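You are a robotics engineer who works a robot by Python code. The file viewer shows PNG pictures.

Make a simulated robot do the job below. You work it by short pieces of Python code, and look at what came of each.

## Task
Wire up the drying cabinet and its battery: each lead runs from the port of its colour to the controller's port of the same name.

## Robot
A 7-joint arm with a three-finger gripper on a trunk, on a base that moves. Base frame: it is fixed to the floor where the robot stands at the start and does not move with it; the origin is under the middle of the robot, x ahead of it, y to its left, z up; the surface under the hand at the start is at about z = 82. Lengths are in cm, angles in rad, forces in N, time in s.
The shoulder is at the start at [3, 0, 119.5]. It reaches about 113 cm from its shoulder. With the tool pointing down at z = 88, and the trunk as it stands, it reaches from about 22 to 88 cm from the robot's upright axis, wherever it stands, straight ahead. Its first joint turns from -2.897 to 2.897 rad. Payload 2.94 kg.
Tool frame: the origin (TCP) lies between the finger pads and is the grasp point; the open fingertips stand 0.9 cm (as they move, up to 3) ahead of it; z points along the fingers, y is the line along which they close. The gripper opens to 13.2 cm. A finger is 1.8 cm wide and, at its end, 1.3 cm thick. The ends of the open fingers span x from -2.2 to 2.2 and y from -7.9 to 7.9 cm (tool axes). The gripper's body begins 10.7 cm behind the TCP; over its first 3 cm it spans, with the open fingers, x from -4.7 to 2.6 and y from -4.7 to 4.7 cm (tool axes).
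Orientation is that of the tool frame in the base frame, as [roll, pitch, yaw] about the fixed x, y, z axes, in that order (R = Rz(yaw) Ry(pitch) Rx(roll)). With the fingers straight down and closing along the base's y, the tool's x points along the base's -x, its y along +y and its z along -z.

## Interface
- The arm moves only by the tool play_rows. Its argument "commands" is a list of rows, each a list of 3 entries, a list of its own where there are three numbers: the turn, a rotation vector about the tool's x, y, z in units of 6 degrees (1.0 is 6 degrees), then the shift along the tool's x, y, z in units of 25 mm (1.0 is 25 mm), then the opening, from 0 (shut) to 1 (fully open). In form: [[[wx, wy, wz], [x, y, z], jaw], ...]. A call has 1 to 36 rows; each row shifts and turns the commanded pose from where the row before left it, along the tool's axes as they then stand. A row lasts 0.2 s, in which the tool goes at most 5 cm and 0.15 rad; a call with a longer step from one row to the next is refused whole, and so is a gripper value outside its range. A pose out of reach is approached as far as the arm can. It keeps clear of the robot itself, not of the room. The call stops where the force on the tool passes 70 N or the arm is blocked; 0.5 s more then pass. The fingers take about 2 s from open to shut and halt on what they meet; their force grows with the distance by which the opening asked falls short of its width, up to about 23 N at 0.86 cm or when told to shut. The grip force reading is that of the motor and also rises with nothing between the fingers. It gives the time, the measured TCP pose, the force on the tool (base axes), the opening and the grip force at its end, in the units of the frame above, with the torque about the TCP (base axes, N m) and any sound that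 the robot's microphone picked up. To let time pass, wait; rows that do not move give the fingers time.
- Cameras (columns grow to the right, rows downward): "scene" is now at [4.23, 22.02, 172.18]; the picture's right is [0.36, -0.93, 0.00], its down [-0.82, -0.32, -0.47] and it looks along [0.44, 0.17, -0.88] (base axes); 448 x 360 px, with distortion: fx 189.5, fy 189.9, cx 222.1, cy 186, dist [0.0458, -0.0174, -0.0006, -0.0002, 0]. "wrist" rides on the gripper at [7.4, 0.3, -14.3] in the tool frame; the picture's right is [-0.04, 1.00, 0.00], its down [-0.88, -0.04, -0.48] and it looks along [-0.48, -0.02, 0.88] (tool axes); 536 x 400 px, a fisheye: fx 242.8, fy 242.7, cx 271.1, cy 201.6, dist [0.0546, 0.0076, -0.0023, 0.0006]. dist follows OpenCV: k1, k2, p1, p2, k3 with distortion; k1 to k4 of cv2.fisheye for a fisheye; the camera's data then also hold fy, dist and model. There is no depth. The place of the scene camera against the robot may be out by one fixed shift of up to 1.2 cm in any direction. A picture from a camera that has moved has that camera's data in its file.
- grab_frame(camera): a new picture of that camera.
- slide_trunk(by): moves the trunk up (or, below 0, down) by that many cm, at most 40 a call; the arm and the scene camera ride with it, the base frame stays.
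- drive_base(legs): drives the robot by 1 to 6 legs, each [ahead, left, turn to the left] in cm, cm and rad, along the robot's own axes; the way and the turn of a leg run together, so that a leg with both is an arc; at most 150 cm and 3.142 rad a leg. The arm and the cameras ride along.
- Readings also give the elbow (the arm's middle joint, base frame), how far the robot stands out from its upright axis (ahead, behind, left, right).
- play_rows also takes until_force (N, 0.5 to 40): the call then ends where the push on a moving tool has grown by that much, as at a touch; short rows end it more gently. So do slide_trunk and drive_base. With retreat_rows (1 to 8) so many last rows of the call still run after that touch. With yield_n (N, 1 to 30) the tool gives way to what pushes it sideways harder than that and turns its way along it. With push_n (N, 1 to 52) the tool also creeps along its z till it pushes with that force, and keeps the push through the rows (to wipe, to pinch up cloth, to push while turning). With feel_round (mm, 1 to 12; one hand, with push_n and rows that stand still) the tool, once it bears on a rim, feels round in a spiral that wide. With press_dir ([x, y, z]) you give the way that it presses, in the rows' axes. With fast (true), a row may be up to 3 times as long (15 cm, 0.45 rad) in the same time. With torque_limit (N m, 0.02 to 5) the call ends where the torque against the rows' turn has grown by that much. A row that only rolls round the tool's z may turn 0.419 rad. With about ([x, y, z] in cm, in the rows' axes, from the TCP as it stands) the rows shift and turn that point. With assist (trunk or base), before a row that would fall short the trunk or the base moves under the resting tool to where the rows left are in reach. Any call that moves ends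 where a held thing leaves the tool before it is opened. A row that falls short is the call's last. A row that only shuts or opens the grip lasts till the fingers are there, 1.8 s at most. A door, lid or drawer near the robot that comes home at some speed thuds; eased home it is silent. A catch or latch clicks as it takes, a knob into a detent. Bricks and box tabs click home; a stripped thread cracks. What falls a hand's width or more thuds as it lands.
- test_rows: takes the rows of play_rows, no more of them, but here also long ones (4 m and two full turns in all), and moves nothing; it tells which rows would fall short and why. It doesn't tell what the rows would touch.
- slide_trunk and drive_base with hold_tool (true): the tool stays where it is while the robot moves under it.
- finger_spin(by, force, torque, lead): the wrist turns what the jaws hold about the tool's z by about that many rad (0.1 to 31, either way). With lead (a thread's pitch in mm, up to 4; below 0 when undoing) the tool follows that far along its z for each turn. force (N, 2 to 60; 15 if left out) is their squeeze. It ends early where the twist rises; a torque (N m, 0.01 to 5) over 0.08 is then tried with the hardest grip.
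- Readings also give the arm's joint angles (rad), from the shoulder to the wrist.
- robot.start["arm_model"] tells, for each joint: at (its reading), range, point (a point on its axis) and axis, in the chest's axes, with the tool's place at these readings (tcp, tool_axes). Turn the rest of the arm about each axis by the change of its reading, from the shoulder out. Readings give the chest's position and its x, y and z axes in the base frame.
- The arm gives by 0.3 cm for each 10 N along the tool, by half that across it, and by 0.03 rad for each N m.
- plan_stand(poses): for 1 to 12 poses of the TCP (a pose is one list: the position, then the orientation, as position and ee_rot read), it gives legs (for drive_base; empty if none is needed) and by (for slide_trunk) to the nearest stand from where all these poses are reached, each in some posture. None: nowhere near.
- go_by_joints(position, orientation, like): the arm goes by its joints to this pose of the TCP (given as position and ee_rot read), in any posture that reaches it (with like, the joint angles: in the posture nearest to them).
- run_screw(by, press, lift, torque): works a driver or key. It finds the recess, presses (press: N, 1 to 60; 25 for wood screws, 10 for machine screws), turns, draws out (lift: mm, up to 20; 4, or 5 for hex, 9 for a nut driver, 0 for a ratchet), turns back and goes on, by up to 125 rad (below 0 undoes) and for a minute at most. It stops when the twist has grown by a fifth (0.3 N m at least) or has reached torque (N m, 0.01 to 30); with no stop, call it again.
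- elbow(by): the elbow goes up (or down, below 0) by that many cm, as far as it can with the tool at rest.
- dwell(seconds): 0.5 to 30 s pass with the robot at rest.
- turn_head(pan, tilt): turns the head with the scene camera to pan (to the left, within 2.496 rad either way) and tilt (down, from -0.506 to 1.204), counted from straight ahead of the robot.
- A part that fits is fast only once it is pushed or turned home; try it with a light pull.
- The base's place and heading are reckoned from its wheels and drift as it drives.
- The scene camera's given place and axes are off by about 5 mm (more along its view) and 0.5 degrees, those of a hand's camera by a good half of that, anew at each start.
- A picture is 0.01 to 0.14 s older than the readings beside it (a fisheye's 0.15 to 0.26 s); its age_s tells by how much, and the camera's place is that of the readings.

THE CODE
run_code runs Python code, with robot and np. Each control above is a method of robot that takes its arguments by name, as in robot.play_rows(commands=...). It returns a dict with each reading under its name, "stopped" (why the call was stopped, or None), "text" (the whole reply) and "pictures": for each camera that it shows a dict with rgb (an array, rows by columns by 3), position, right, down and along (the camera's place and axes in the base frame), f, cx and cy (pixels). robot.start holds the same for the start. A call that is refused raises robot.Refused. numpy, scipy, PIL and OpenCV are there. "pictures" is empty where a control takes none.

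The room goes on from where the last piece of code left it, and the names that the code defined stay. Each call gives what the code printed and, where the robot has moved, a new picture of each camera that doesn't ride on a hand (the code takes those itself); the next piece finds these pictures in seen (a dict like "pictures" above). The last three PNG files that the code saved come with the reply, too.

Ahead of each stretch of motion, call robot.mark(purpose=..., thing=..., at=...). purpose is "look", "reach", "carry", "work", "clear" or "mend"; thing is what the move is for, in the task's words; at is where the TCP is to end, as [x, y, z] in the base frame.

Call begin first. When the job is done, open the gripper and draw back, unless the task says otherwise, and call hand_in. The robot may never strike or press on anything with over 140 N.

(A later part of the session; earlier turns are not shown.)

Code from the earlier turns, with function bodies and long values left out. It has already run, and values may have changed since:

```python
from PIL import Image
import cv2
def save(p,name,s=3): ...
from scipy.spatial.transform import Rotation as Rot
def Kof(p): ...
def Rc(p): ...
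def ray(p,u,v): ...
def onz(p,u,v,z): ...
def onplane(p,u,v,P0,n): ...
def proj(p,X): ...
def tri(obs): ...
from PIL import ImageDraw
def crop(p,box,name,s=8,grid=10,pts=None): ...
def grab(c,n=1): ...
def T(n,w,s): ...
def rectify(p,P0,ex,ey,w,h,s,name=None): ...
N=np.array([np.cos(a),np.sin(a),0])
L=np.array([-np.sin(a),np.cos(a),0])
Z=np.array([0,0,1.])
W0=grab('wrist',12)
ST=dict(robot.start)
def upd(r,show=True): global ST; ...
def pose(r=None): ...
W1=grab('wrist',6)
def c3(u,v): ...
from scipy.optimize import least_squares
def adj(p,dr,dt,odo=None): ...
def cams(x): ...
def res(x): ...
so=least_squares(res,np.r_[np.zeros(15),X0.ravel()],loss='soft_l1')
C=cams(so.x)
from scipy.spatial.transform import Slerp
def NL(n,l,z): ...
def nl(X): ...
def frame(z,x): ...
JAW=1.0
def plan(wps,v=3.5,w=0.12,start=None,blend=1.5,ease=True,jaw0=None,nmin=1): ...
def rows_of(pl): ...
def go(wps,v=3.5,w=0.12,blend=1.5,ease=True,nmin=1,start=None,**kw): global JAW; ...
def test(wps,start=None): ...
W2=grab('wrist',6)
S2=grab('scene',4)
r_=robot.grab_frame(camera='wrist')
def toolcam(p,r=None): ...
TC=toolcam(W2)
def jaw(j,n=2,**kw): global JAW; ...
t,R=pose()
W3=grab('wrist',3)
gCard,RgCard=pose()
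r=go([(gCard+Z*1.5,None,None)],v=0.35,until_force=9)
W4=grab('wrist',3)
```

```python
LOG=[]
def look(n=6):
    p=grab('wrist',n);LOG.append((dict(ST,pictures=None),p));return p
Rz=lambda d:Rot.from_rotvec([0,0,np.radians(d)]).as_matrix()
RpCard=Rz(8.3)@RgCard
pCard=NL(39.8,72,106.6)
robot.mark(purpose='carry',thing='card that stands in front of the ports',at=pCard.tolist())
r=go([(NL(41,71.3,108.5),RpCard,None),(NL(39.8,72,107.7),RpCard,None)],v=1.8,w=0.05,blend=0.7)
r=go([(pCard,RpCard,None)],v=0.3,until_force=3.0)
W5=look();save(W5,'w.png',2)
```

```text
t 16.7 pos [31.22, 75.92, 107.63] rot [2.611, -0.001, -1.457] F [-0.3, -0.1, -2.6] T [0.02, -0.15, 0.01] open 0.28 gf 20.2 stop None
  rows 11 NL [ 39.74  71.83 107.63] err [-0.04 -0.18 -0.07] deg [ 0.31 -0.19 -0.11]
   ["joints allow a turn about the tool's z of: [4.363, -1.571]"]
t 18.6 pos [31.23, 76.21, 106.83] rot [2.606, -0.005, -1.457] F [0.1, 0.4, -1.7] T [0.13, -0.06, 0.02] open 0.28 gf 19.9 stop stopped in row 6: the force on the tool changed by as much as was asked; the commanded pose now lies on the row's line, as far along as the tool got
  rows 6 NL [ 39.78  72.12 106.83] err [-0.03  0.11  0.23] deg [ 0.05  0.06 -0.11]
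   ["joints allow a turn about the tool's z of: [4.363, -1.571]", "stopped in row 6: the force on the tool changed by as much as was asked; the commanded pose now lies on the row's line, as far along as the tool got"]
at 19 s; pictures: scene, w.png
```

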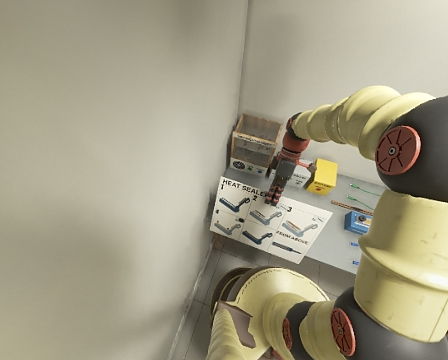

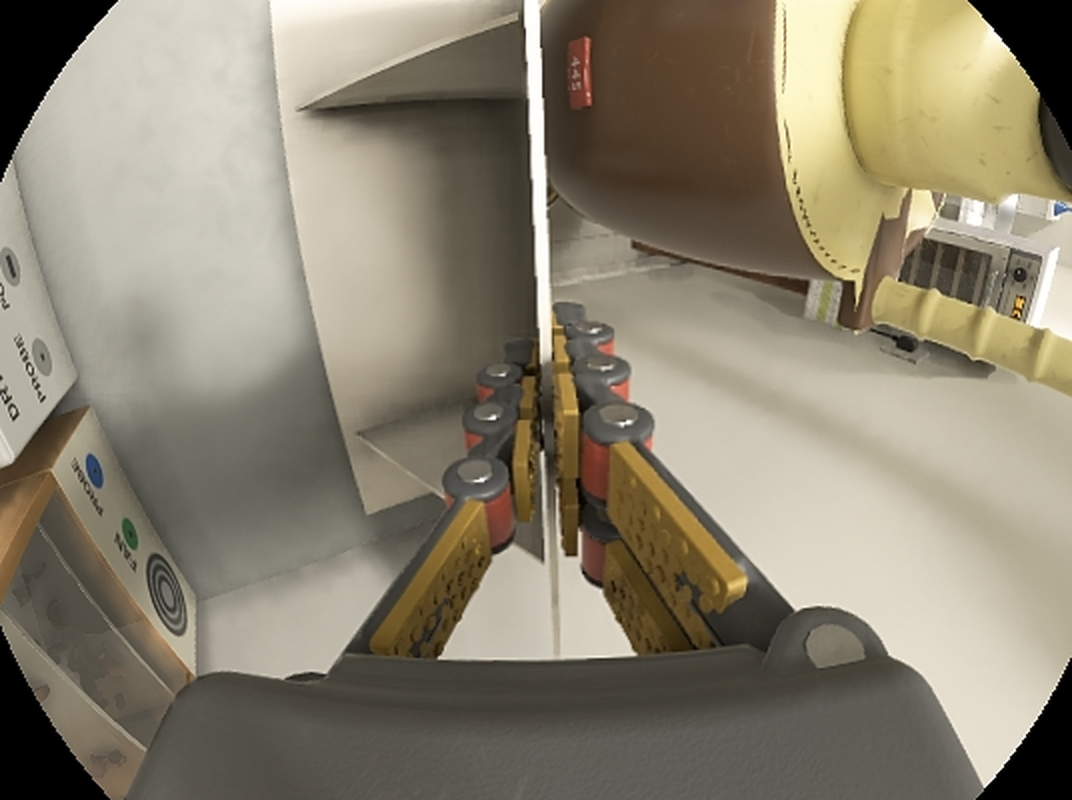

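```python
pCard,RpCard=pose()
def c2(u,v): return (u/2-.25,v/2-.25)
for uv in [(272,10),(305,270),(366,513)]: print('foot',nl(onz(W5,*c2(*uv),82.5)))
S5=grab('scene',8);crop(S5,(200,100,400,290),'a.png',6)
def TT(n,*obs):
    X,e=tri(obs);print(n,nl(X),np.array(e).ravel());return X
TT('cab BFR',(W5,*c2(90,406)),(W3,*c2(299,455)),(W4,*c2(296,443)))
TT('ctrl BFL',(W5,*c2(77,381)),(W3,*c2(286,437)))
TT('cab blue',(W5,*c2(94.5,470.5)),(W4,*c2(316,495)),(C['W0'],504,168))
TT('cab green',(W5,*c2(130,534)),(W4,*c2(346,545)))
TT('ctrl probe',(W5,*c2(42,356.5)),(C['W0'],482.3,170.7))
TT('ctrl power',(W5,*c2(11,267)),(C['W0'],465.7,173.3))
TT('cab BFL',(W5,*c2(198,599)),(W1,341.5,195))
_=rectify(W5,NL(63.4,98,97),-L,-Z,38,17,36,'b.png')
Wc=C['W0']
def pl_len(pts):
    X=np.array([onz(Wc,140+u/6-.5,35+v/6-.5,82.4) for u,v in pts]);return np.linalg.norm(np.diff(X,axis=0),axis=1).sum()
print('blue',pl_len([(950,122),(800,163),(660,183),(540,213),(450,260),(390,305),(373,365),(385,430),(420,490),(480,523),(560,537),(630,527),(720,475),(860,405),(960,370),(1017,360)]))
print('red',pl_len([(152,293),(230,275),(330,235),(410,212),(480,203),(620,172),(680,190),(730,240),(762,310),(764,380),(740,450),(690,487),(500,522),(330,528),(198,562)]))
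print('green',pl_len([(1137,969),(1030,968),(900,945),(780,936),(660,952),(618,990),(606,1050),(625,1110),(680,1153),(760,1161),(900,1148),(1040,1136),(1115,1141)]))
crop(W0,(285,40,335,105),'c.png',16)
```

```text
foot [44.85 52.01 82.5 ]
foot [45.01 70.45 82.5 ]
foot [45.18 92.68 82.5 ]
cab BFR [63.27 75.74 82.96] [-0.3  0.8 -1.  -1.1  1.1  0.4]
ctrl BFL [63.27 73.64 83.46] [-0.4  1.3  0.2 -1.2]
cab blue [63.12 78.89 86.73] [ 0.8 -0.3  2.5  0.1 -0.9  1.7]
cab green [63.43 84.76 86.49] [-0.1  0.6 -0.  -0.5]
ctrl probe [62.81 70.42 87.02] [ 2.3 -1.   0.2  1.3]
ctrl power [62.91 64.74 86.92] [ 2.1 -0.7  0.2  1.1]
cab BFL [62.94 95.69 82.73] [ 0.3 -0.2  0.   0.3]
blue 48.142696309893815
red 48.33767067451931
green 48.043452385696504
at 19 s; pictures: a.png, b.png, c.png
```

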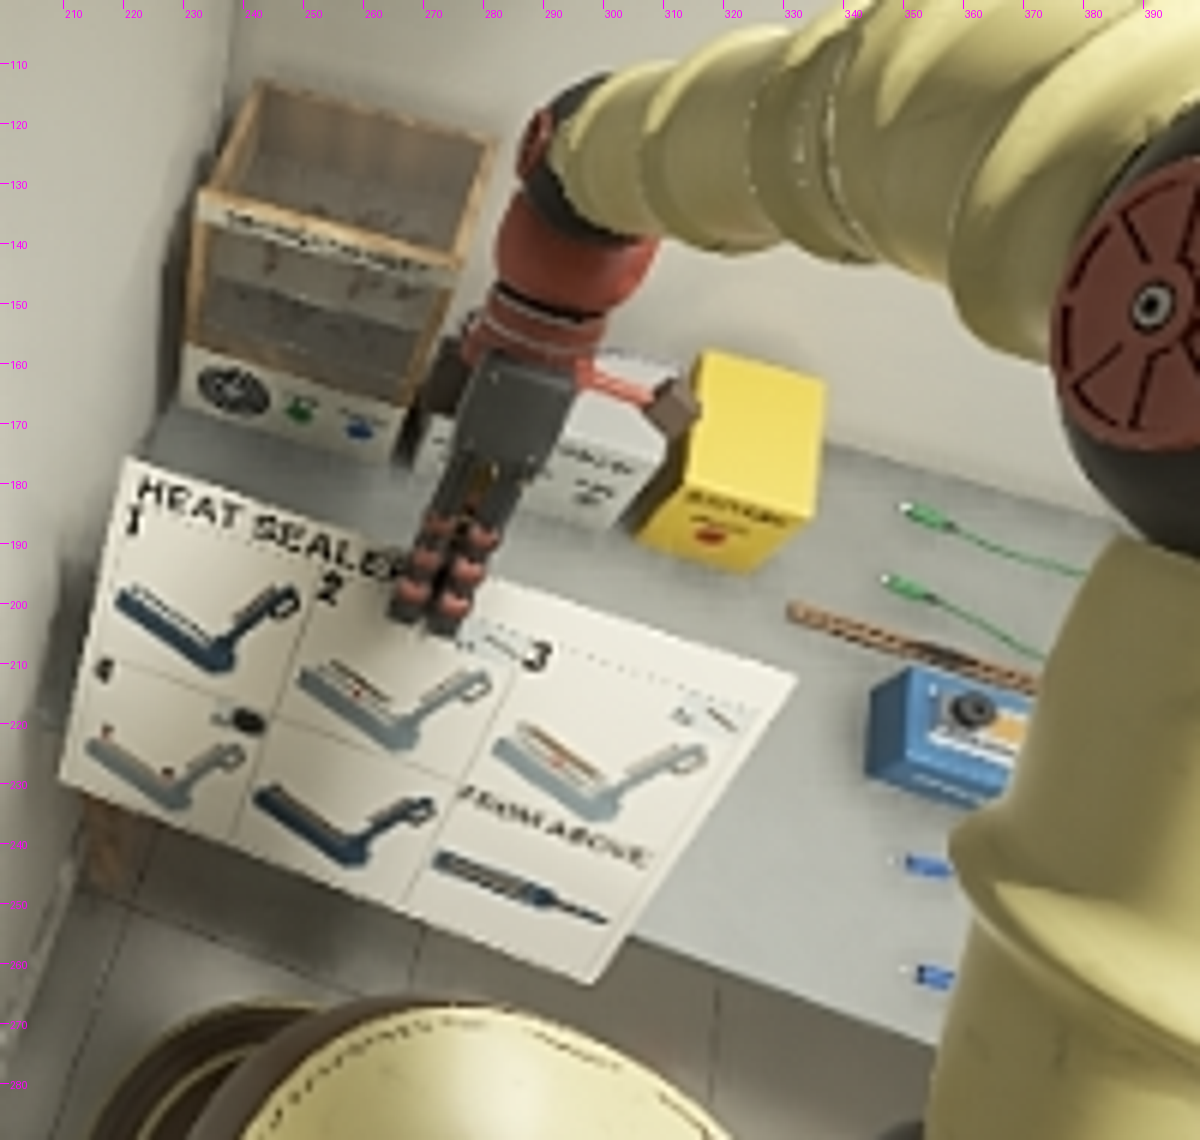

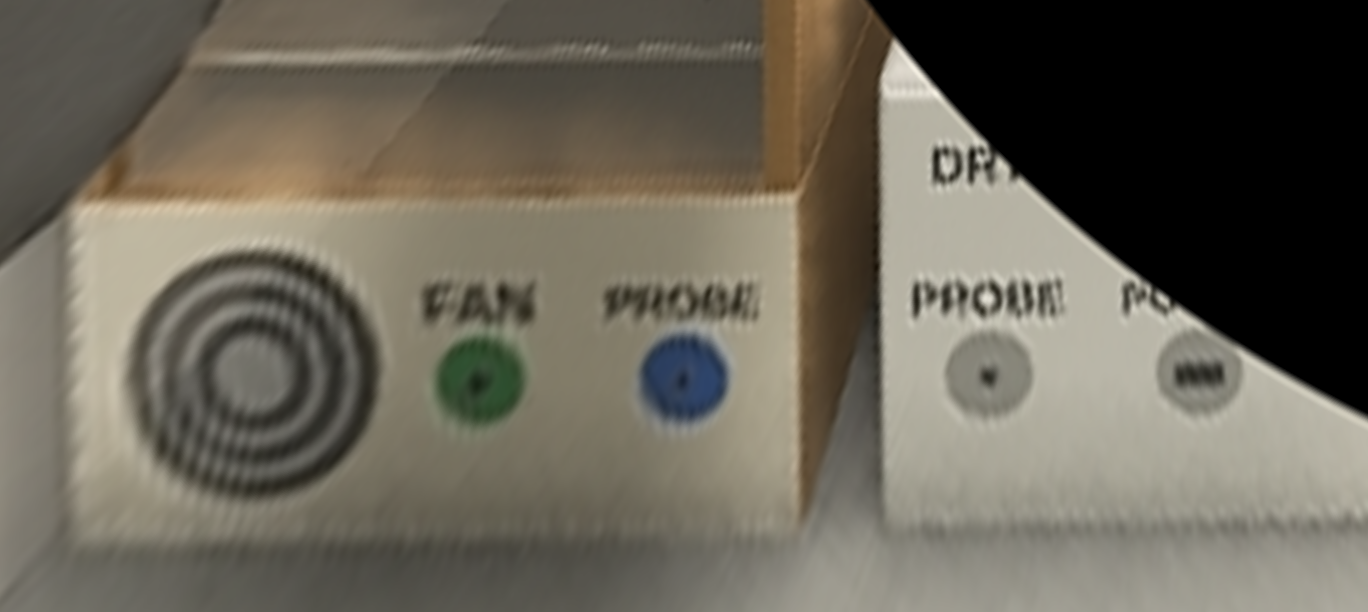

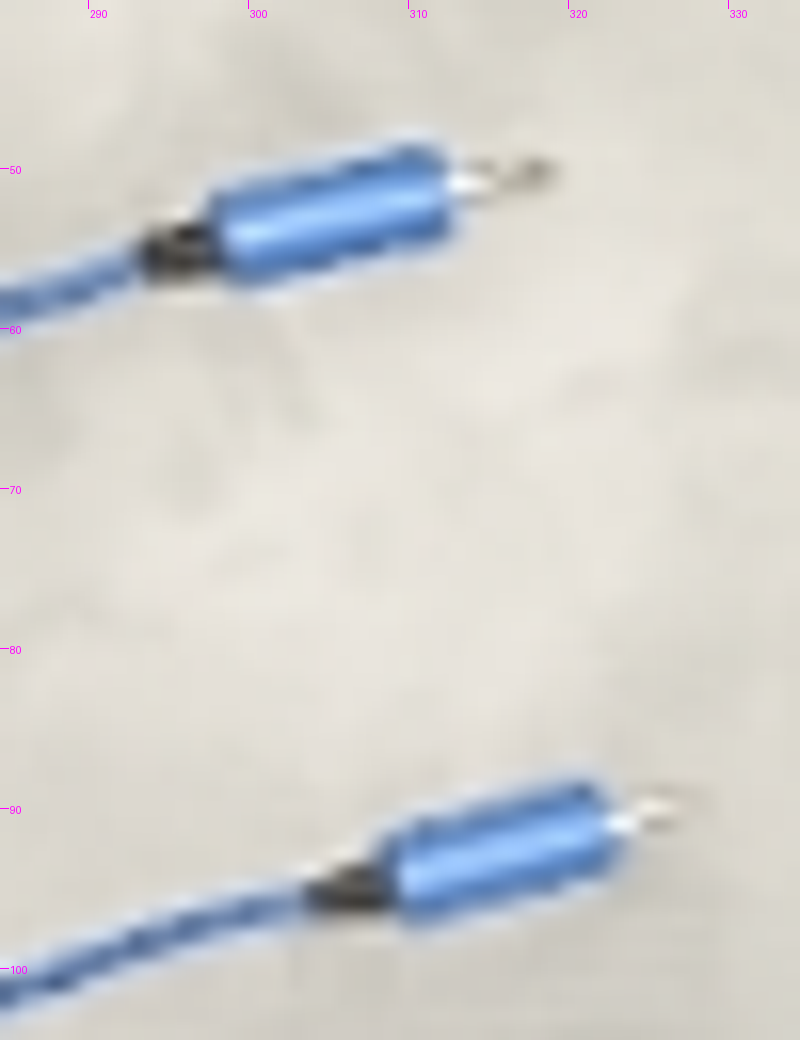

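```python
t2=np.array([49.09,70.4,116.05]);R2=Rot.from_euler('xyz',[2.609,-0.003,-1.602]).as_matrix()
def scal(p): return adj(p,so.x[6:9],so.x[9:12])
ims=[]
for S_,t_,R_ in [(S2,t2,R2),(S5,pCard,RpCard)]:
    im=rectify(scal(S_),t_+R_@[-10,0,-30],R_[:,0],R_[:,2],22,36,30)
    for x in range(-10,12): cv2.line(im,((x+10)*30,0),((x+10)*30,1080 if x in(0,-5) else 12),(255,0,255),1)
    for z in range(-30,6): cv2.line(im,(0,(z+30)*30),(660 if z%5==0 else 12,(z+30)*30),(255,0,255),1)
    ims.append(im);print(R_.T@(S_['position']-t_))
Image.fromarray(np.hstack(ims)).save('a.png')
for n,a_,b_ in [('blue1',(297.7,54.4),(312.6,51.2)),('blue2',(308.7,94.5),(323,91)),('green1',(328.8,196),(340.6,195.8)),('green2',(325,224.7),(336.3,224.3)),('red1',(165,83.3),(151.7,87.7)),('red2',(172.5,128),(159.3,131))]:
    A=nl(onz(Wc,*a_,82.8));B=nl(onz(Wc,*b_,82.8));print(n,A,B,np.linalg.norm(B-A),np.degrees(np.arctan2(*(B-A)[1::-1])))
_=rectify(Wc,NL(84,60,82.4),-L,-N,75,58,16,'b.png')
```

```text
[ -7.07  74.4  -21.34]
[ -6.85  63.3  -38.47]
blue1 [34.57 26.5  82.8 ] [34.27 29.42 82.8 ] 2.943318098393796 95.85611691818549
blue2 [42.64 27.61 82.8 ] [42.27 30.54 82.8 ] 2.9522637196134665 97.28160146861214
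green1 [65.81 30.06 82.8 ] [66.19 32.89 82.8 ] 2.8552717538425543 82.3552087987906
green2 [73.72 28.8  82.8 ] [74.1  31.68 82.8 ] 2.9055316326828398 82.58880202453454
red1 [34.88 -0.48 82.8 ] [34.95 -3.65 82.8 ] 3.168739487249255 -88.66318582474594
red2 [44.38 -1.38 82.8 ] [44.32 -4.61 82.8 ] 3.23268069597179 -91.07838150962591
at 19 s; pictures: a.png, b.png
```

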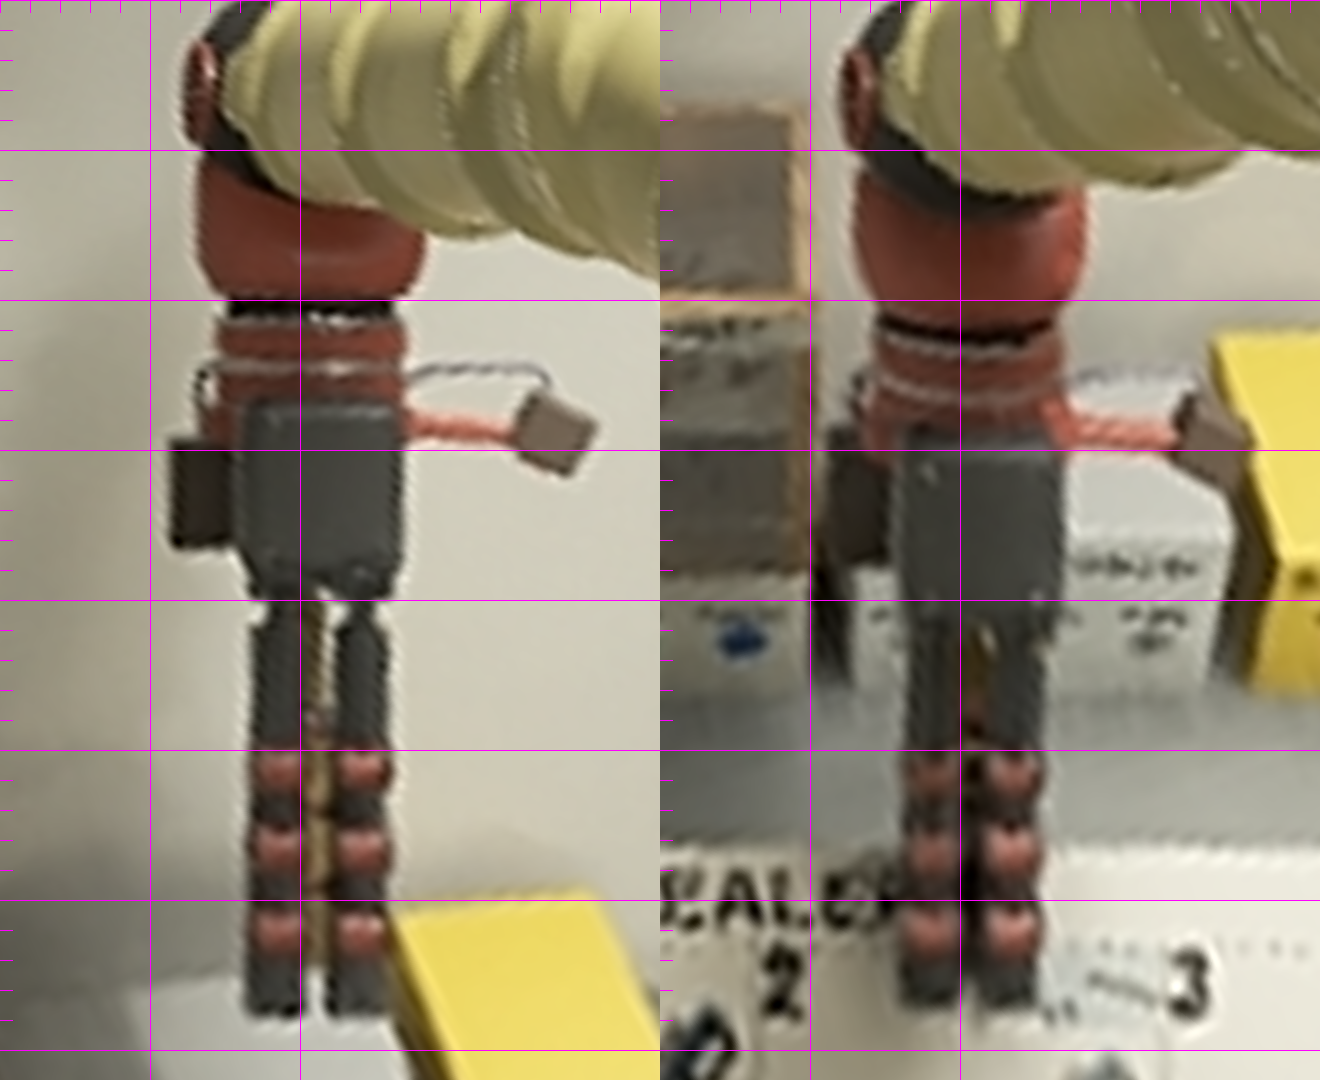

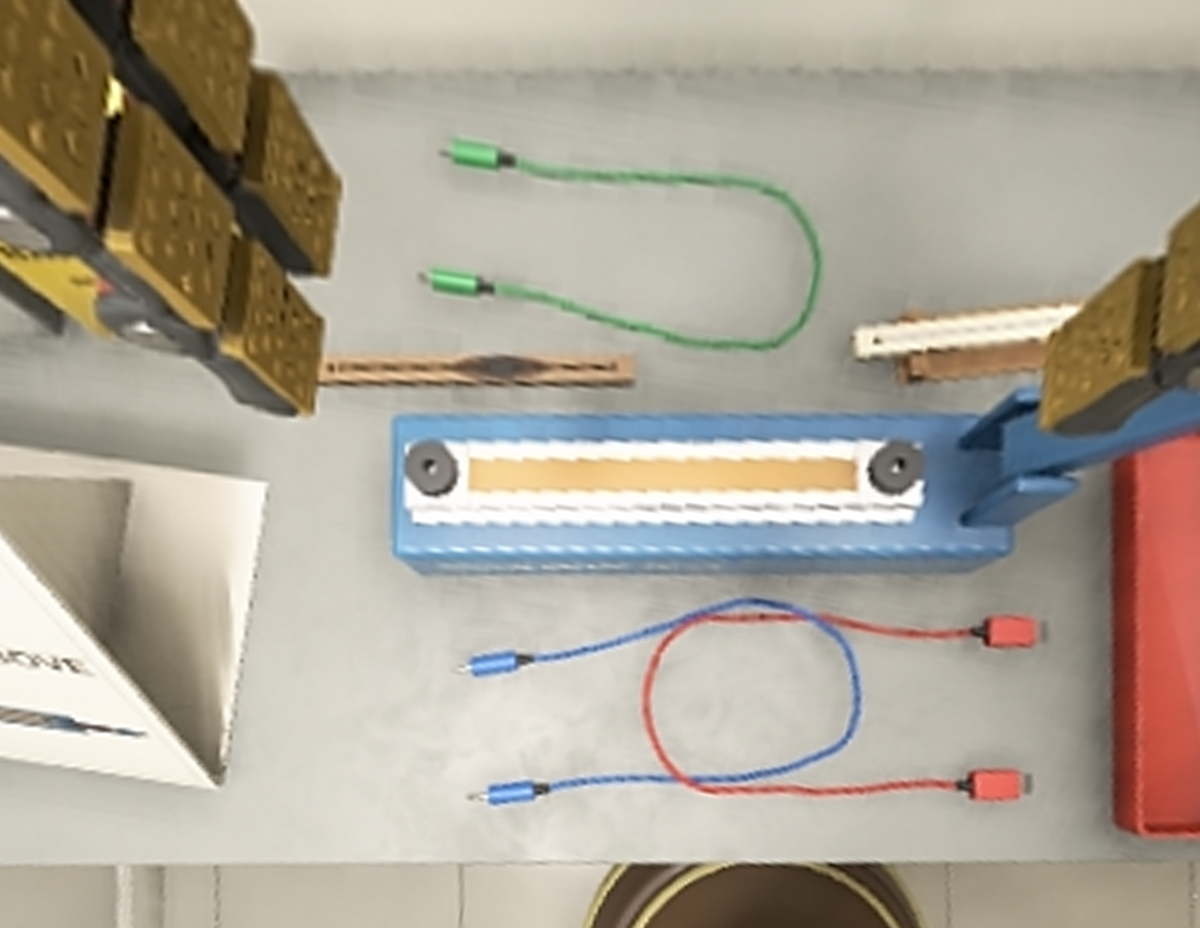

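```python
ZT=82.2
def gframe(d,th,roll=0):
    d=np.array(d,float);d/=np.linalg.norm(d);th=np.radians(th)
    R=frame(-Z*np.cos(th)+d*np.sin(th),-d)
    return Rot.from_rotvec(d*np.radians(roll)).as_matrix()@R
def gpose(Pf,d,th,xf,clear=0.0):
    R=gframe(d,th);t=np.radians(th);z=ZT+2.95*np.cos(t)+2.2*np.sin(t)+clear
    # Pf-TCP = s*d + h*Z ; x_t.(..)=-xf
    h=Pf[2]-z;s=(xf-h*np.sin(t))/np.cos(t)
    return Pf-s*np.array(d)-h*Z,R
def dirNL(deg): return N*np.cos(np.radians(deg))+L*np.sin(np.radians(deg))
def mix(Ra,Rb,f): return Slerp([0,1],Rot.from_matrix([Ra,Rb]))(f).as_matrix()
g,Rg=gpose(NL(66.19,32.89,82.8),dirNL(82.4),3,2.4)
up=pCard-RpCard[:,2]*7.5
test([(up,None,0.2),(NL(51,62,114),mix(RpCard,Rg,.3),None),(NL(63,38,101),Rg,None),(g+Z*4,Rg,None),(g,Rg,None)])
robot.mark(purpose='clear',thing='card that stands in front of the ports',at=up.tolist())
r=jaw(0.2,1)
robot.mark(purpose='reach',thing='green lead, first plug',at=g.tolist())
r=go([(up,None,0.2),(up-RpCard[:,2]*2,None,None),(NL(52,61,114),mix(RpCard,Rg,.3),None),(NL(64,36,100),Rg,None),(g+Z*4,Rg,None)],v=3.5,blend=1.0)
W6=look();save(W6,'w.png',3)
```

```text
every row is in reach
t 19.8 pos [31.24, 76.24, 106.85] rot [2.604, -0.006, -1.458] F [-0.1, 0.0, -0.2] T [0.0, -0.01, 0.01] open 2.56 gf 0.1 stop None
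t 25.1 pos [62.25, 37.85, 89.25] rot [-3.141, 0.053, -1.584] F [0.0, 0.6, 0.1] T [0.04, -0.01, 0.0] open 2.56 gf 0.0 stop None
  rows 21 NL [66.19 30.44 89.25] err [ 0.32  0.1  -0.01] deg [ 0.04 -0.03  0.24]
   ["joints allow a turn about the tool's z of: [4.887, -1.047]"]
at 25 s; pictures: scene, w.png
```

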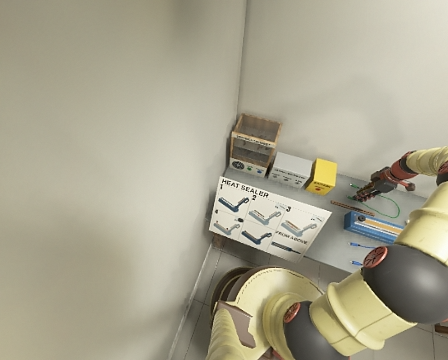

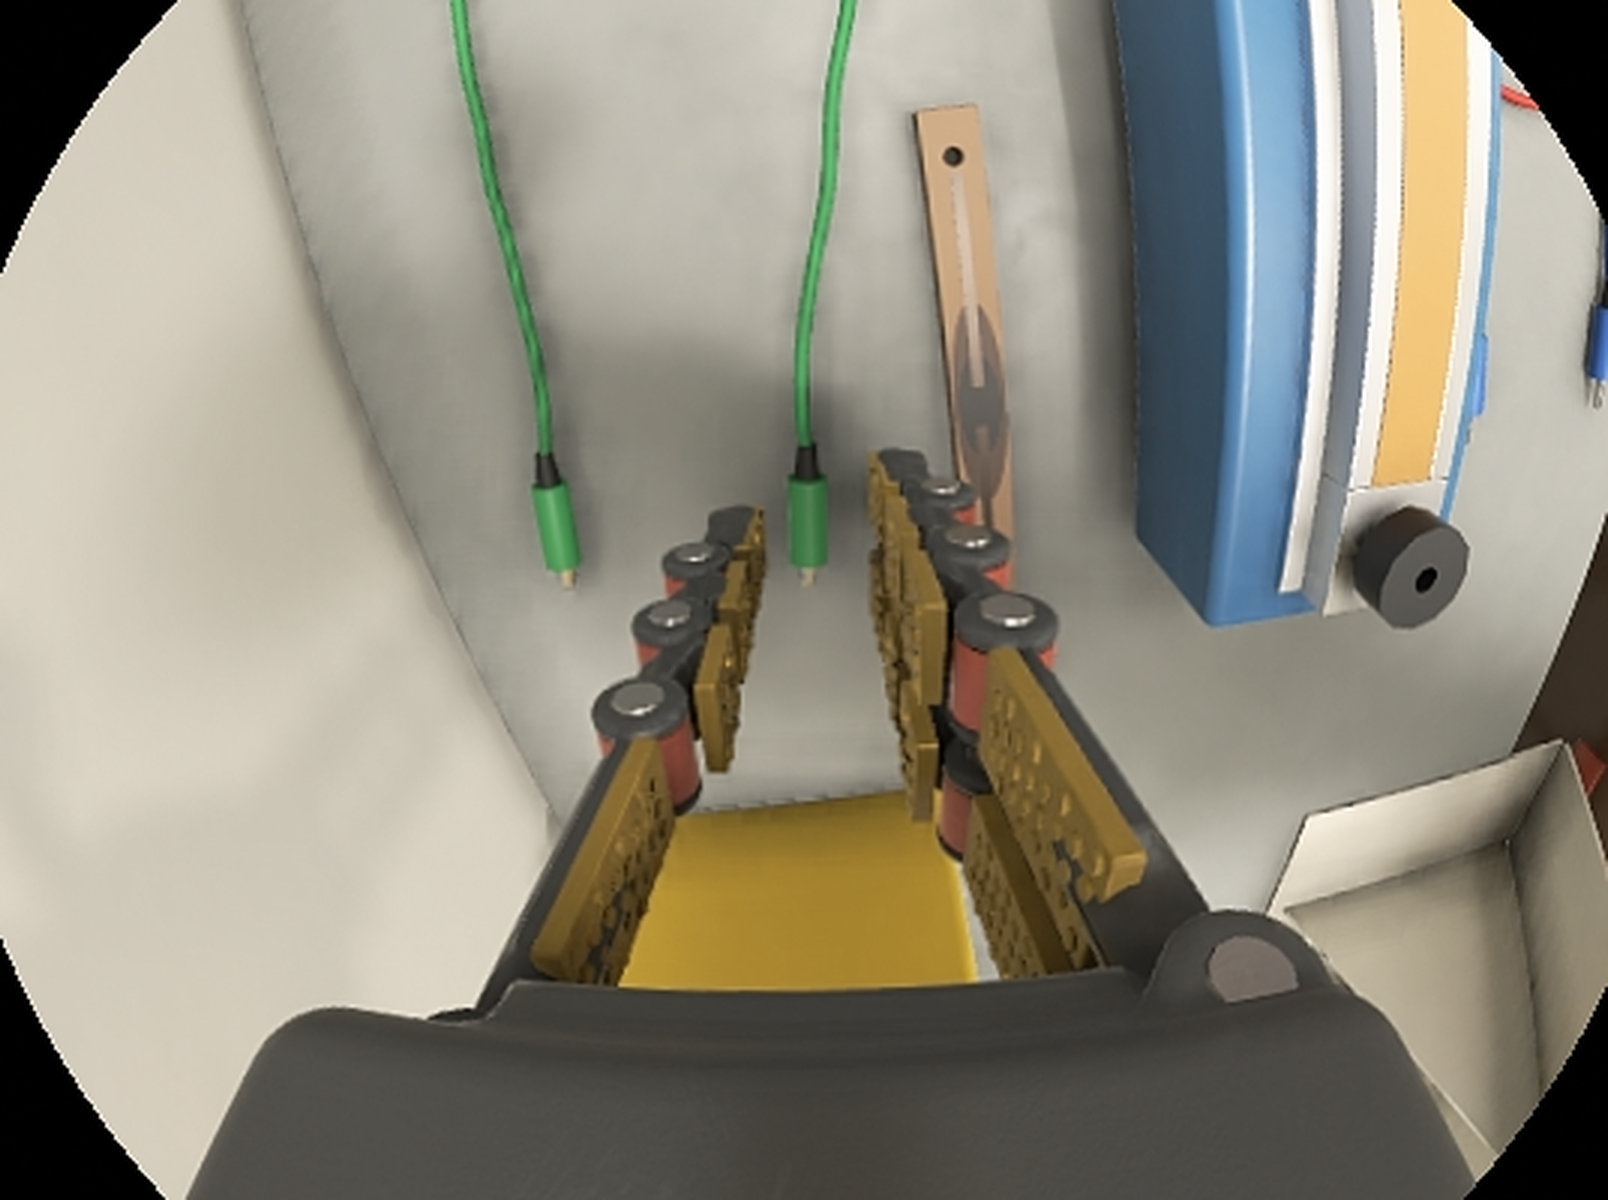

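```python
for st,p in [(robot.start,W0)]+LOG:
    q=toolcam(p,st);print(np.round(q['position'],3).tolist(),np.round(q['right'],4).tolist(),np.round(q['along'],4).tolist())
from scipy.ndimage import gaussian_filter
from scipy.spatial import ConvexHull
def circ(Cn,d,r,n=40):
    d=np.array(d,float);a=np.cross(d,[0.1,0.2,1.]);a/=np.linalg.norm(a);b=np.cross(d,a);t=np.linspace(0,2*np.pi,n,endpoint=False)
    return Cn+r*(np.cos(t)[:,None]*a+np.sin(t)[:,None]*b)
def cylpts(Pf,d,r,l): return np.vstack([circ(Pf,d,r),circ(Pf-np.array(d)*l,d,r)])
def sdhull(uv,U,V):
    h=ConvexHull(uv);e=h.equations
    return (U[...,None]*e[:,0]+V[...,None]*e[:,1]+e[:,2]).max(-1)
def chroma(p,col):
    im=p['rgb'].astype(float)
    return {'g':im[...,1]-im[...,0],'b':im[...,2]-im[...,0],'r':im[...,0]-im[...,1]}[col]
def overlay(p,box,name,shapes,s=14):
    crop(p,box,name,s);im=Image.open(name);d=ImageDraw.Draw(im)
    for X in shapes:
        uv=proj(p,X)
        if len(uv)>2: uv=uv[ConvexHull(uv).vertices]
        xy=[tuple(a) for a in (uv-np.array(box[:2])+.5)*s];d.line(xy+xy[:1],fill=(255,0,255))
    im.save(name)
def fitplug(p,col,Pf,deg,r=0.6,l=3.0,z=None,free=True):
    z=ZT+r if z is None else z
    uv=proj(p,cylpts(Pf,dirNL(deg),r,l));lo=np.floor(uv.min(0)-7).astype(int);hi=np.ceil(uv.max(0)+7).astype(int)
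    U,V=np.meshgrid(np.arange(lo[0],hi[0]),np.arange(lo[1],hi[1]));c=chroma(p,col)[V,U]
    m=np.clip((c-np.median(c))/(np.percentile(c,88)-np.median(c)),0,1)
    def f(x):
        sd=sdhull(proj(p,cylpts(NL(x[0],x[1],z),dirNL(x[2]),x[3],x[4])),U,V)
        return np.r_[(1/(1+np.exp(np.clip(sd/0.45,-30,30)))-m).ravel(),(x[3]-r)*(1 if free else 300),(x[4]-l)*(1 if free else 300)]
    s=least_squares(f,[*nl(Pf)[:2],deg,r,l],x_scale=[.1,.1,2,.05,.1],diff_step=None,loss='soft_l1',f_scale=0.3)
    print('plug fit',s.x,'rms',s.fun.std());return NL(s.x[0],s.x[1],z),s.x[2],s.x[3],s.x[4]
G1=fitplug(W6,'g',onz(W6,269.3,187,82.8),83);G2=fitplug(W6,'g',onz(W6,187.7,188,82.8),83)
overlay(W6,(170,135,300,210),'a.png',[cylpts(G[0],dirNL(G[1]),G[2],G[3]) for G in (G1,G2)],11)
for uv in [(300,240),(480,670)]: print('table back',nl(onz(W6,*c3(*uv),82.2)))
print('strip',nl(onz(W6,*c3(953,156),82.6)),'batt',nl(onz(W6,*c3(700,812),82.2)),nl(onz(W6,*c3(900,793),82.2)))
```

```text
[7.498, 0.312, -14.306] [-0.0447, 0.9991, -0.0002] [-0.4757, -0.0211, 0.8793]
[7.469, 0.404, -14.287] [-0.0426, 0.999, -0.0004] [-0.4749, -0.0199, 0.8798]
[7.359, 0.365, -14.29] [-0.0466, 0.9989, 0.0005] [-0.4764, -0.0227, 0.879]
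plug fit [66.82 33.   80.4   0.58  2.49] rms 0.057479671656536474
plug fit [74.72 31.66 80.3   0.58  2.51] rms 0.05530863751520987
table back [80.24 19.35 82.2 ]
table back [80.01 35.69 82.2 ]
strip [60.96 21.87 82.6 ] batt [73.53 44.32 82.2 ] [65.09 44.61 82.2 ]
at 25 s; pictures: a.png
```

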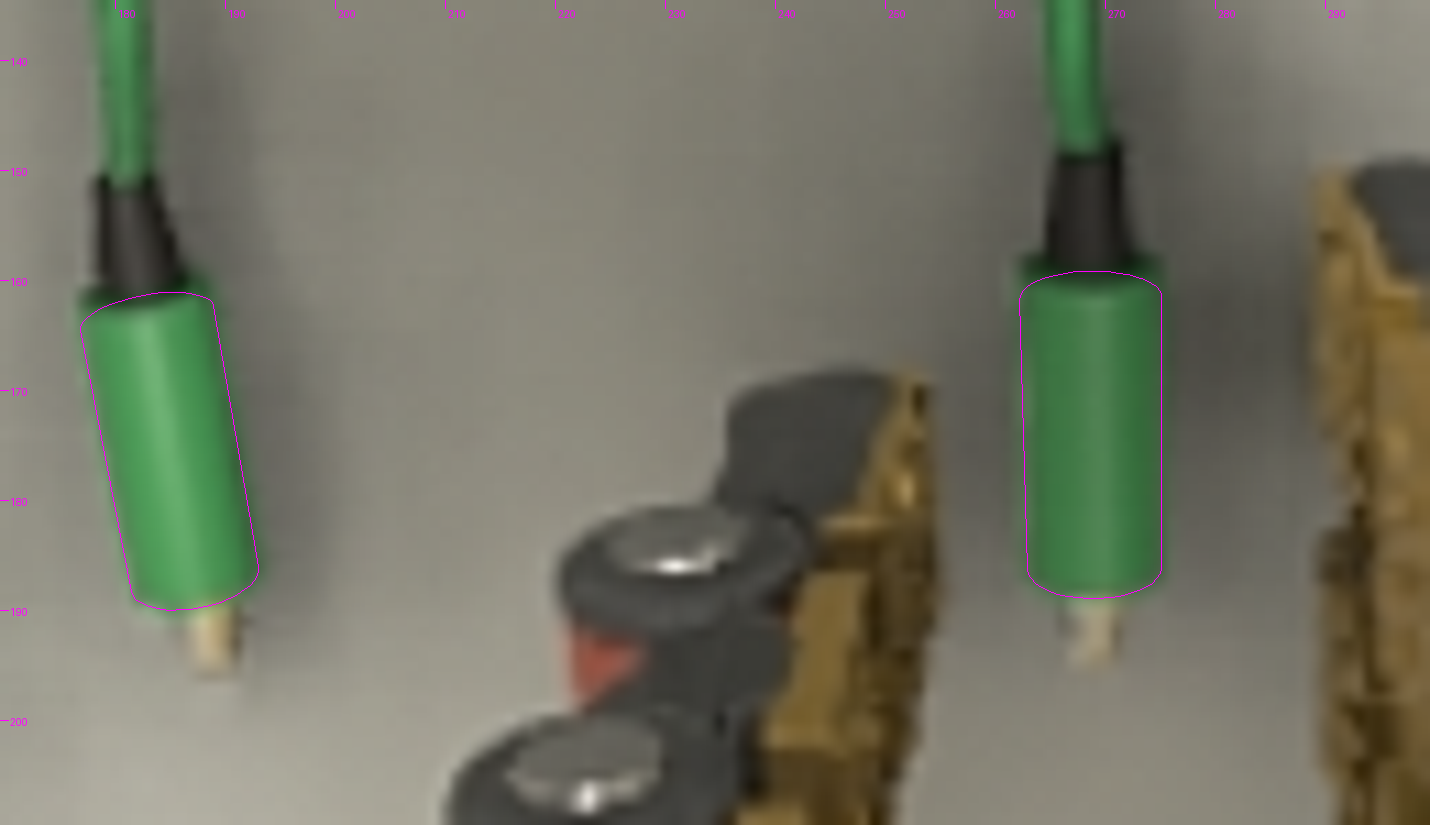

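```python
CAMP=np.array([7.42,0.32,-14.30]);_r=np.array([-0.044,0.99903,0]);_a=np.array([-0.4754,-0.02094,0.8795]);_a/=np.linalg.norm(_a)
CAMR=np.stack([_r,np.cross(_a,_r),_a],1);CAMR=Rot.from_matrix(CAMR).as_matrix()
def cpose(p=None):
    p=p or grab('wrist');R=Rot.from_matrix(Rc(p)).as_matrix()@CAMR.T;return p['position']-R@CAMP,R
def tcam(p):
    q=dict(p);q['position']=CAMP;q['right'],q['down'],q['along']=CAMR.T;return q
def go(wps,v=3.5,w=0.12,blend=1.5,ease=True,nmin=1,start=None,**kw):
    global JAW
    pl=plan(wps,v,w,start=start or cpose(),blend=blend,ease=ease,nmin=nmin);rows=rows_of(pl)
    for i in range(0,len(rows),36):
        r=upd(robot.play_rows(commands=rows[i:i+36],**kw));JAW=rows[min(i+35,len(rows)-1)][2]
        if r['stopped']: break
    p,R=cpose();q,Q,_=pl[1][-1]
    print('  rows',len(rows),'NL',nl(p),'err',nl(p-q),'deg',nl(np.degrees(Rot.from_matrix(R@Q.T).as_rotvec())),'reading-cam',nl(pose()[0]-p))
    extras(r)
    return r
def extras(r):
    e=[l for l in r['text'].split('\n') if l.split(':')[0] not in robot.start and not l.startswith('joints allow') and not l.startswith('stopped')]
    if e: print('  ',e)
g,Rg=gpose(G1[0],dirNL(G1[1]),3,2.35)
r=go([(g+Z*0.6,Rg,0.16)],v=1.5)
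W7=look()
for z in (82.3,82.8):
    a6=fitplug(W6,'g',G1[0],80,l=2.5,z=z);a7=fitplug(W7,'g',G1[0],80,l=2.5,z=z)
    a6=fitplug(W6,'g',G2[0],80,l=2.5,z=z);a7=fitplug(W7,'g',G2[0],80,l=2.5,z=z)
overlay(W7,(225,135,325,235),'a.png',[cylpts(G[0],dirNL(G[1]),G[2],2.75) for G in (G1,)],11)
```

```text
t 26.4 pos [62.29, 37.92, 85.79] rot [3.139, 0.05, -1.62] F [0.4, 0.2, 0.3] T [0.01, 0.03, -0.04] open 2.17 gf 0.1 stop None
  rows 5 NL [66.35 30.42 85.95] err [-0.06 -0.13  0.09] deg [-0.19  0.08  0.22] reading-cam [-0.11  0.09 -0.16]
plug fit [66.87 33.25 80.4   0.59  2.55] rms 0.05415895617352781
plug fit [67.   32.99 80.39  0.6   2.51] rms 0.07935117807179673
plug fit [74.96 31.88 80.29  0.59  2.56] rms 0.04685642116543508
plug fit [75.21 31.67 80.38  0.58  2.57] rms 0.05614756896069447
plug fit [66.82 32.99 80.4   0.58  2.49] rms 0.05414407165231694
plug fit [66.94 32.7  80.39  0.58  2.44] rms 0.07936631830585067
plug fit [74.72 31.65 80.29  0.57  2.5 ] rms 0.0468356445484332
plug fit [74.91 31.41 80.37  0.57  2.49] rms 0.05612513276393541
at 26 s; pictures: scene, a.png
```

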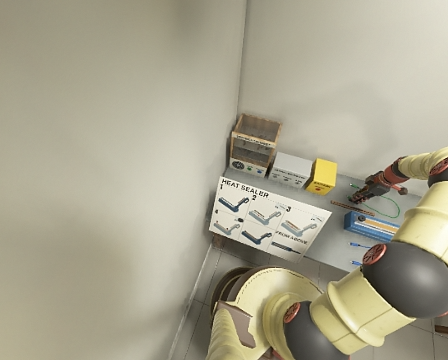

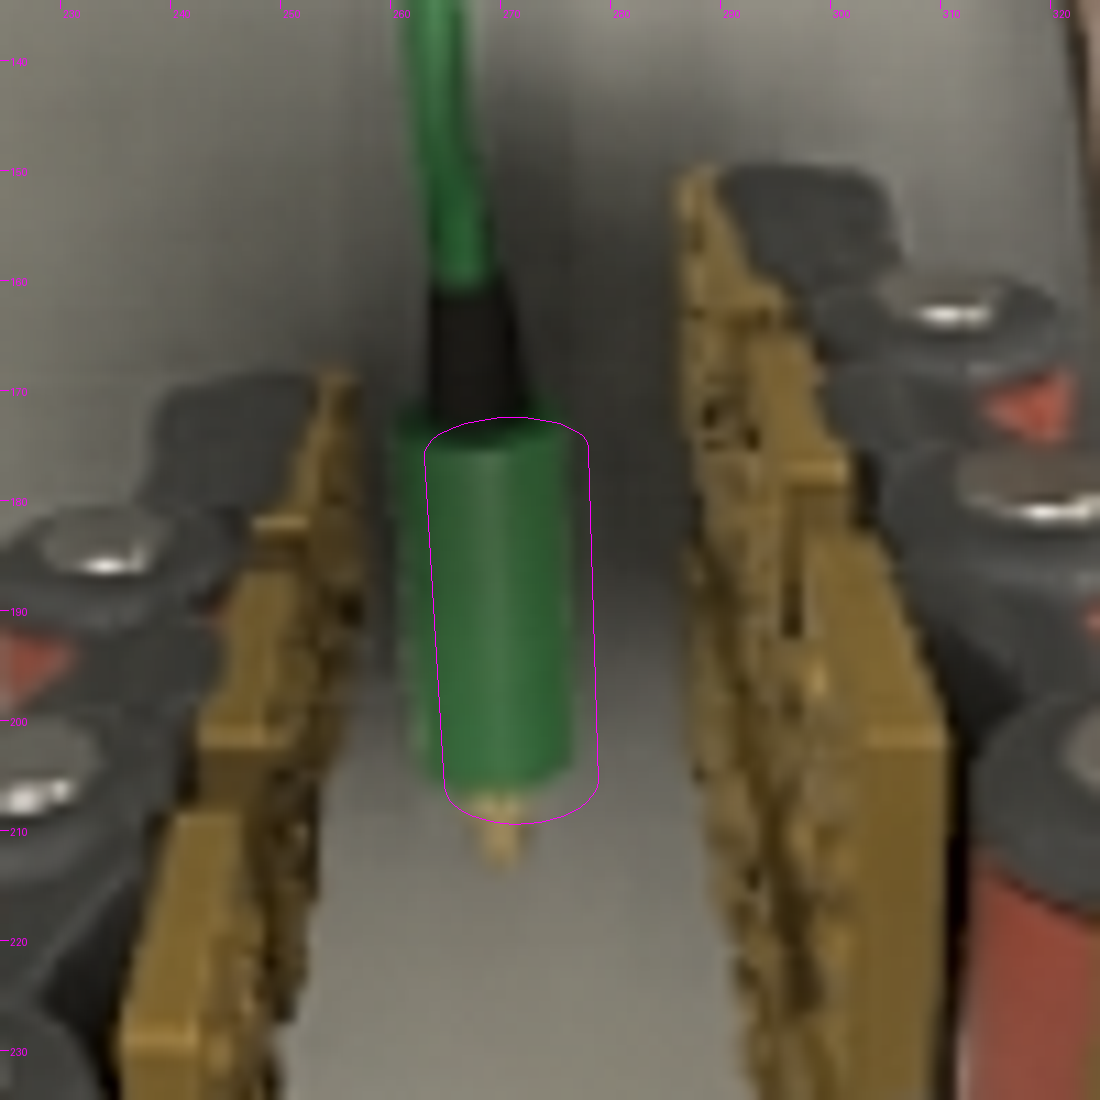

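```python
G1=fitplug(W7,'g',G1[0],80,l=2.5,z=82.7)
g,Rg=gpose(G1[0],dirNL(G1[1]),3,2.35)
t,R=cpose(W7);print(nl(g),nl(t))
r=go([(g+Z*0.1,Rg,None),(g-Z*0.7,Rg,None)],v=0.17,blend=0.5,ease=False,until_force=2.5)
W8=look();t,R=cpose(W8)
print('table by touch',t[2]-2.95*np.cos(np.radians(3))-2.2*np.sin(np.radians(3)))
a8=fitplug(W8,'g',G1[0],80,l=2.5,z=t[2]-3.06+0.6);print(R.T@(a8[0]-t))
overlay(W8,(225,135,325,235),'a.png',[cylpts(a8[0],dirNL(a8[1]),0.6,2.75)],11)
```

```text
plug fit [66.95 32.75 80.39  0.58  2.45] rms 0.07935967716789426
[66.54 30.3  85.26] [66.35 30.42 85.95]
t 28.4 pos [62.57, 37.7, 84.92] rot [3.139, 0.05, -1.62] F [0.2, -0.6, 0.8] T [-0.01, 0.02, -0.01] open 2.17 gf 0.2 stop stopped in row 7: the force on the tool changed by as much as was asked; the commanded pose now lies on the row's line, as far along as the tool got
  rows 9 NL [66.51 30.3  85.  ] err [-0.03  0.    0.43] deg [-0.21  0.09  0.14] reading-cam [-0.02 -0.05 -0.08]
table by touch 81.93452028358217
plug fit [66.89 32.99 80.25  0.57  2.48] rms 0.07731618845461512
[-2.59  0.06  2.59]
at 28 s; pictures: scene, a.png
```

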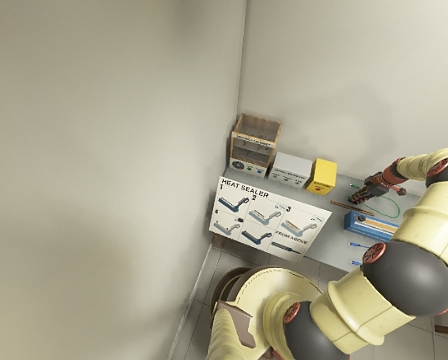

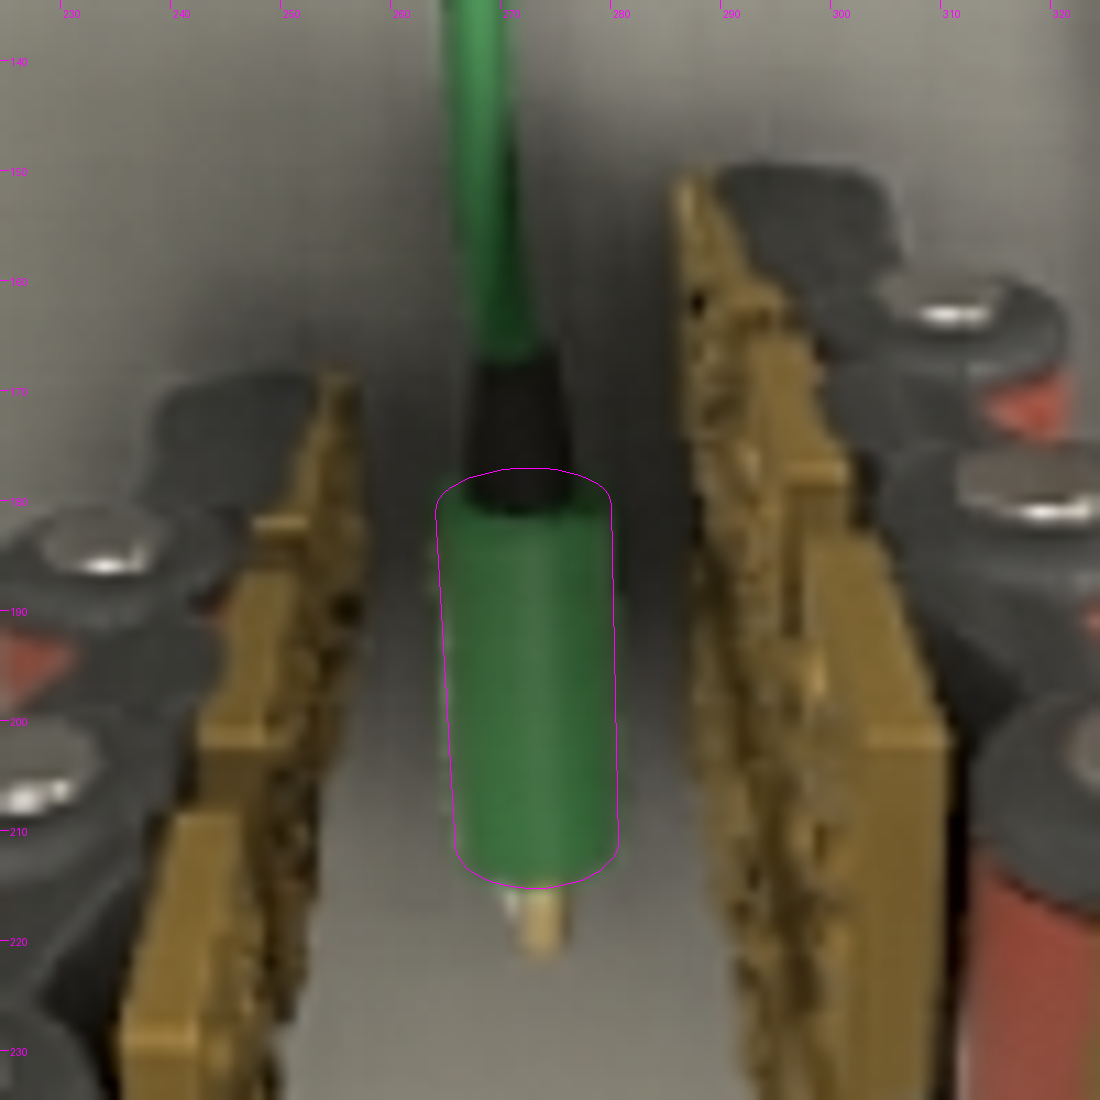

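```python
ZT=81.93
r=upd(robot.play_rows(commands=[[[0,0,0],[-0.16/2.5,0,0],0.0],[[0,0,0],[0,0,0],0.0],[[0,0,0],[0,0,0],0.0]]));JAW=0
W9=look();crop(W9,(225,135,325,255),'a.png',10)
```

```text
t 29.1 pos [62.51, 37.86, 84.93] rot [-3.138, 0.055, -1.62] F [-0.2, 0.2, 0.7] T [0.03, -0.01, -0.03] open 1.22 gf 9.9 stop None
at 29 s; pictures: scene, a.png
```

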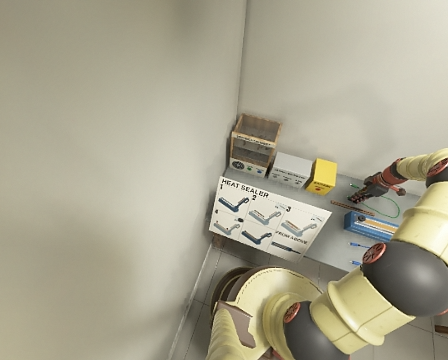

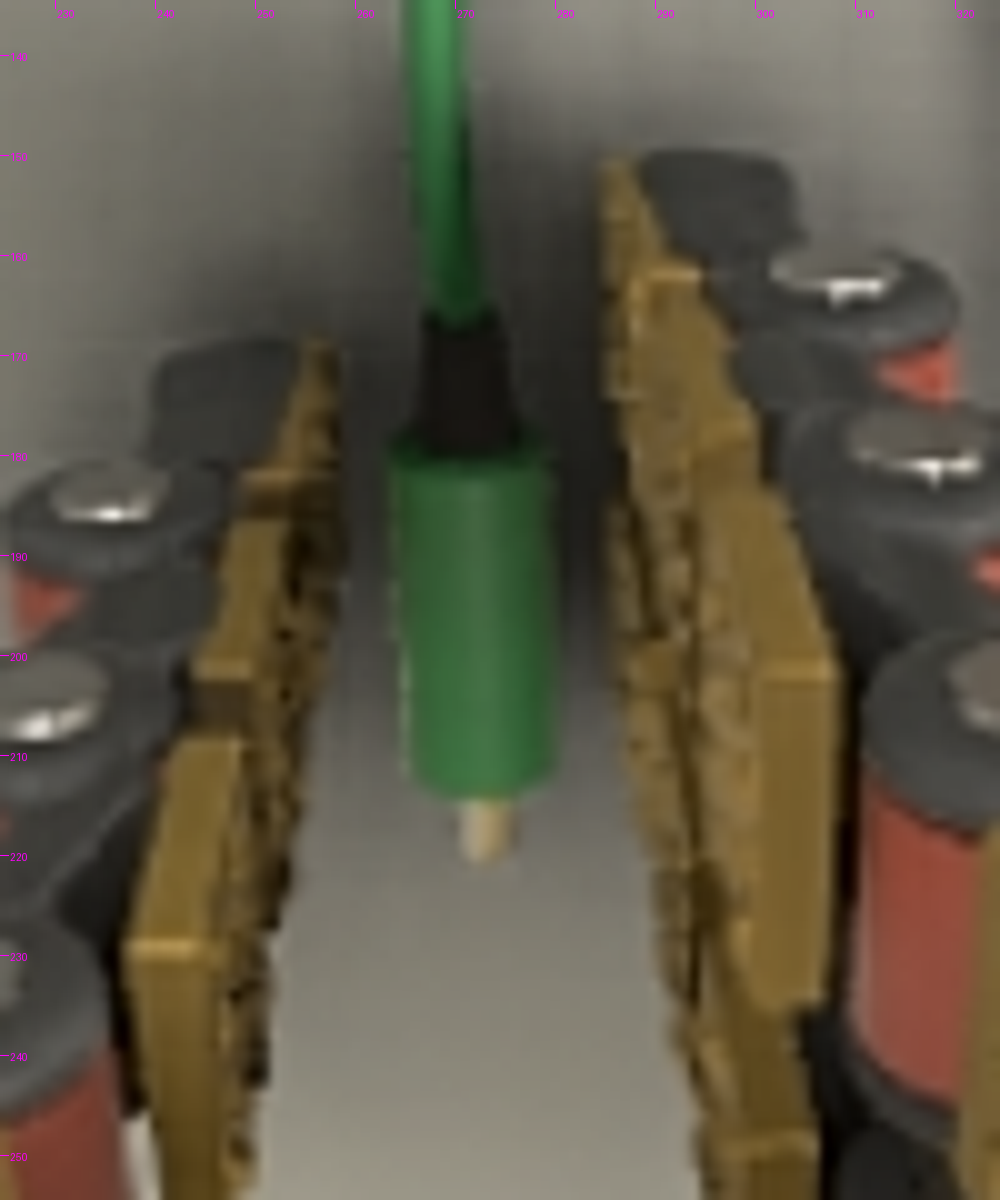

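```python
import time
time.sleep(0.6)
W9=look();crop(W9,(225,135,325,255),'a.png',10);print(W9['age_s'])
```

```text
0.189
at 29 s; pictures: a.png
```

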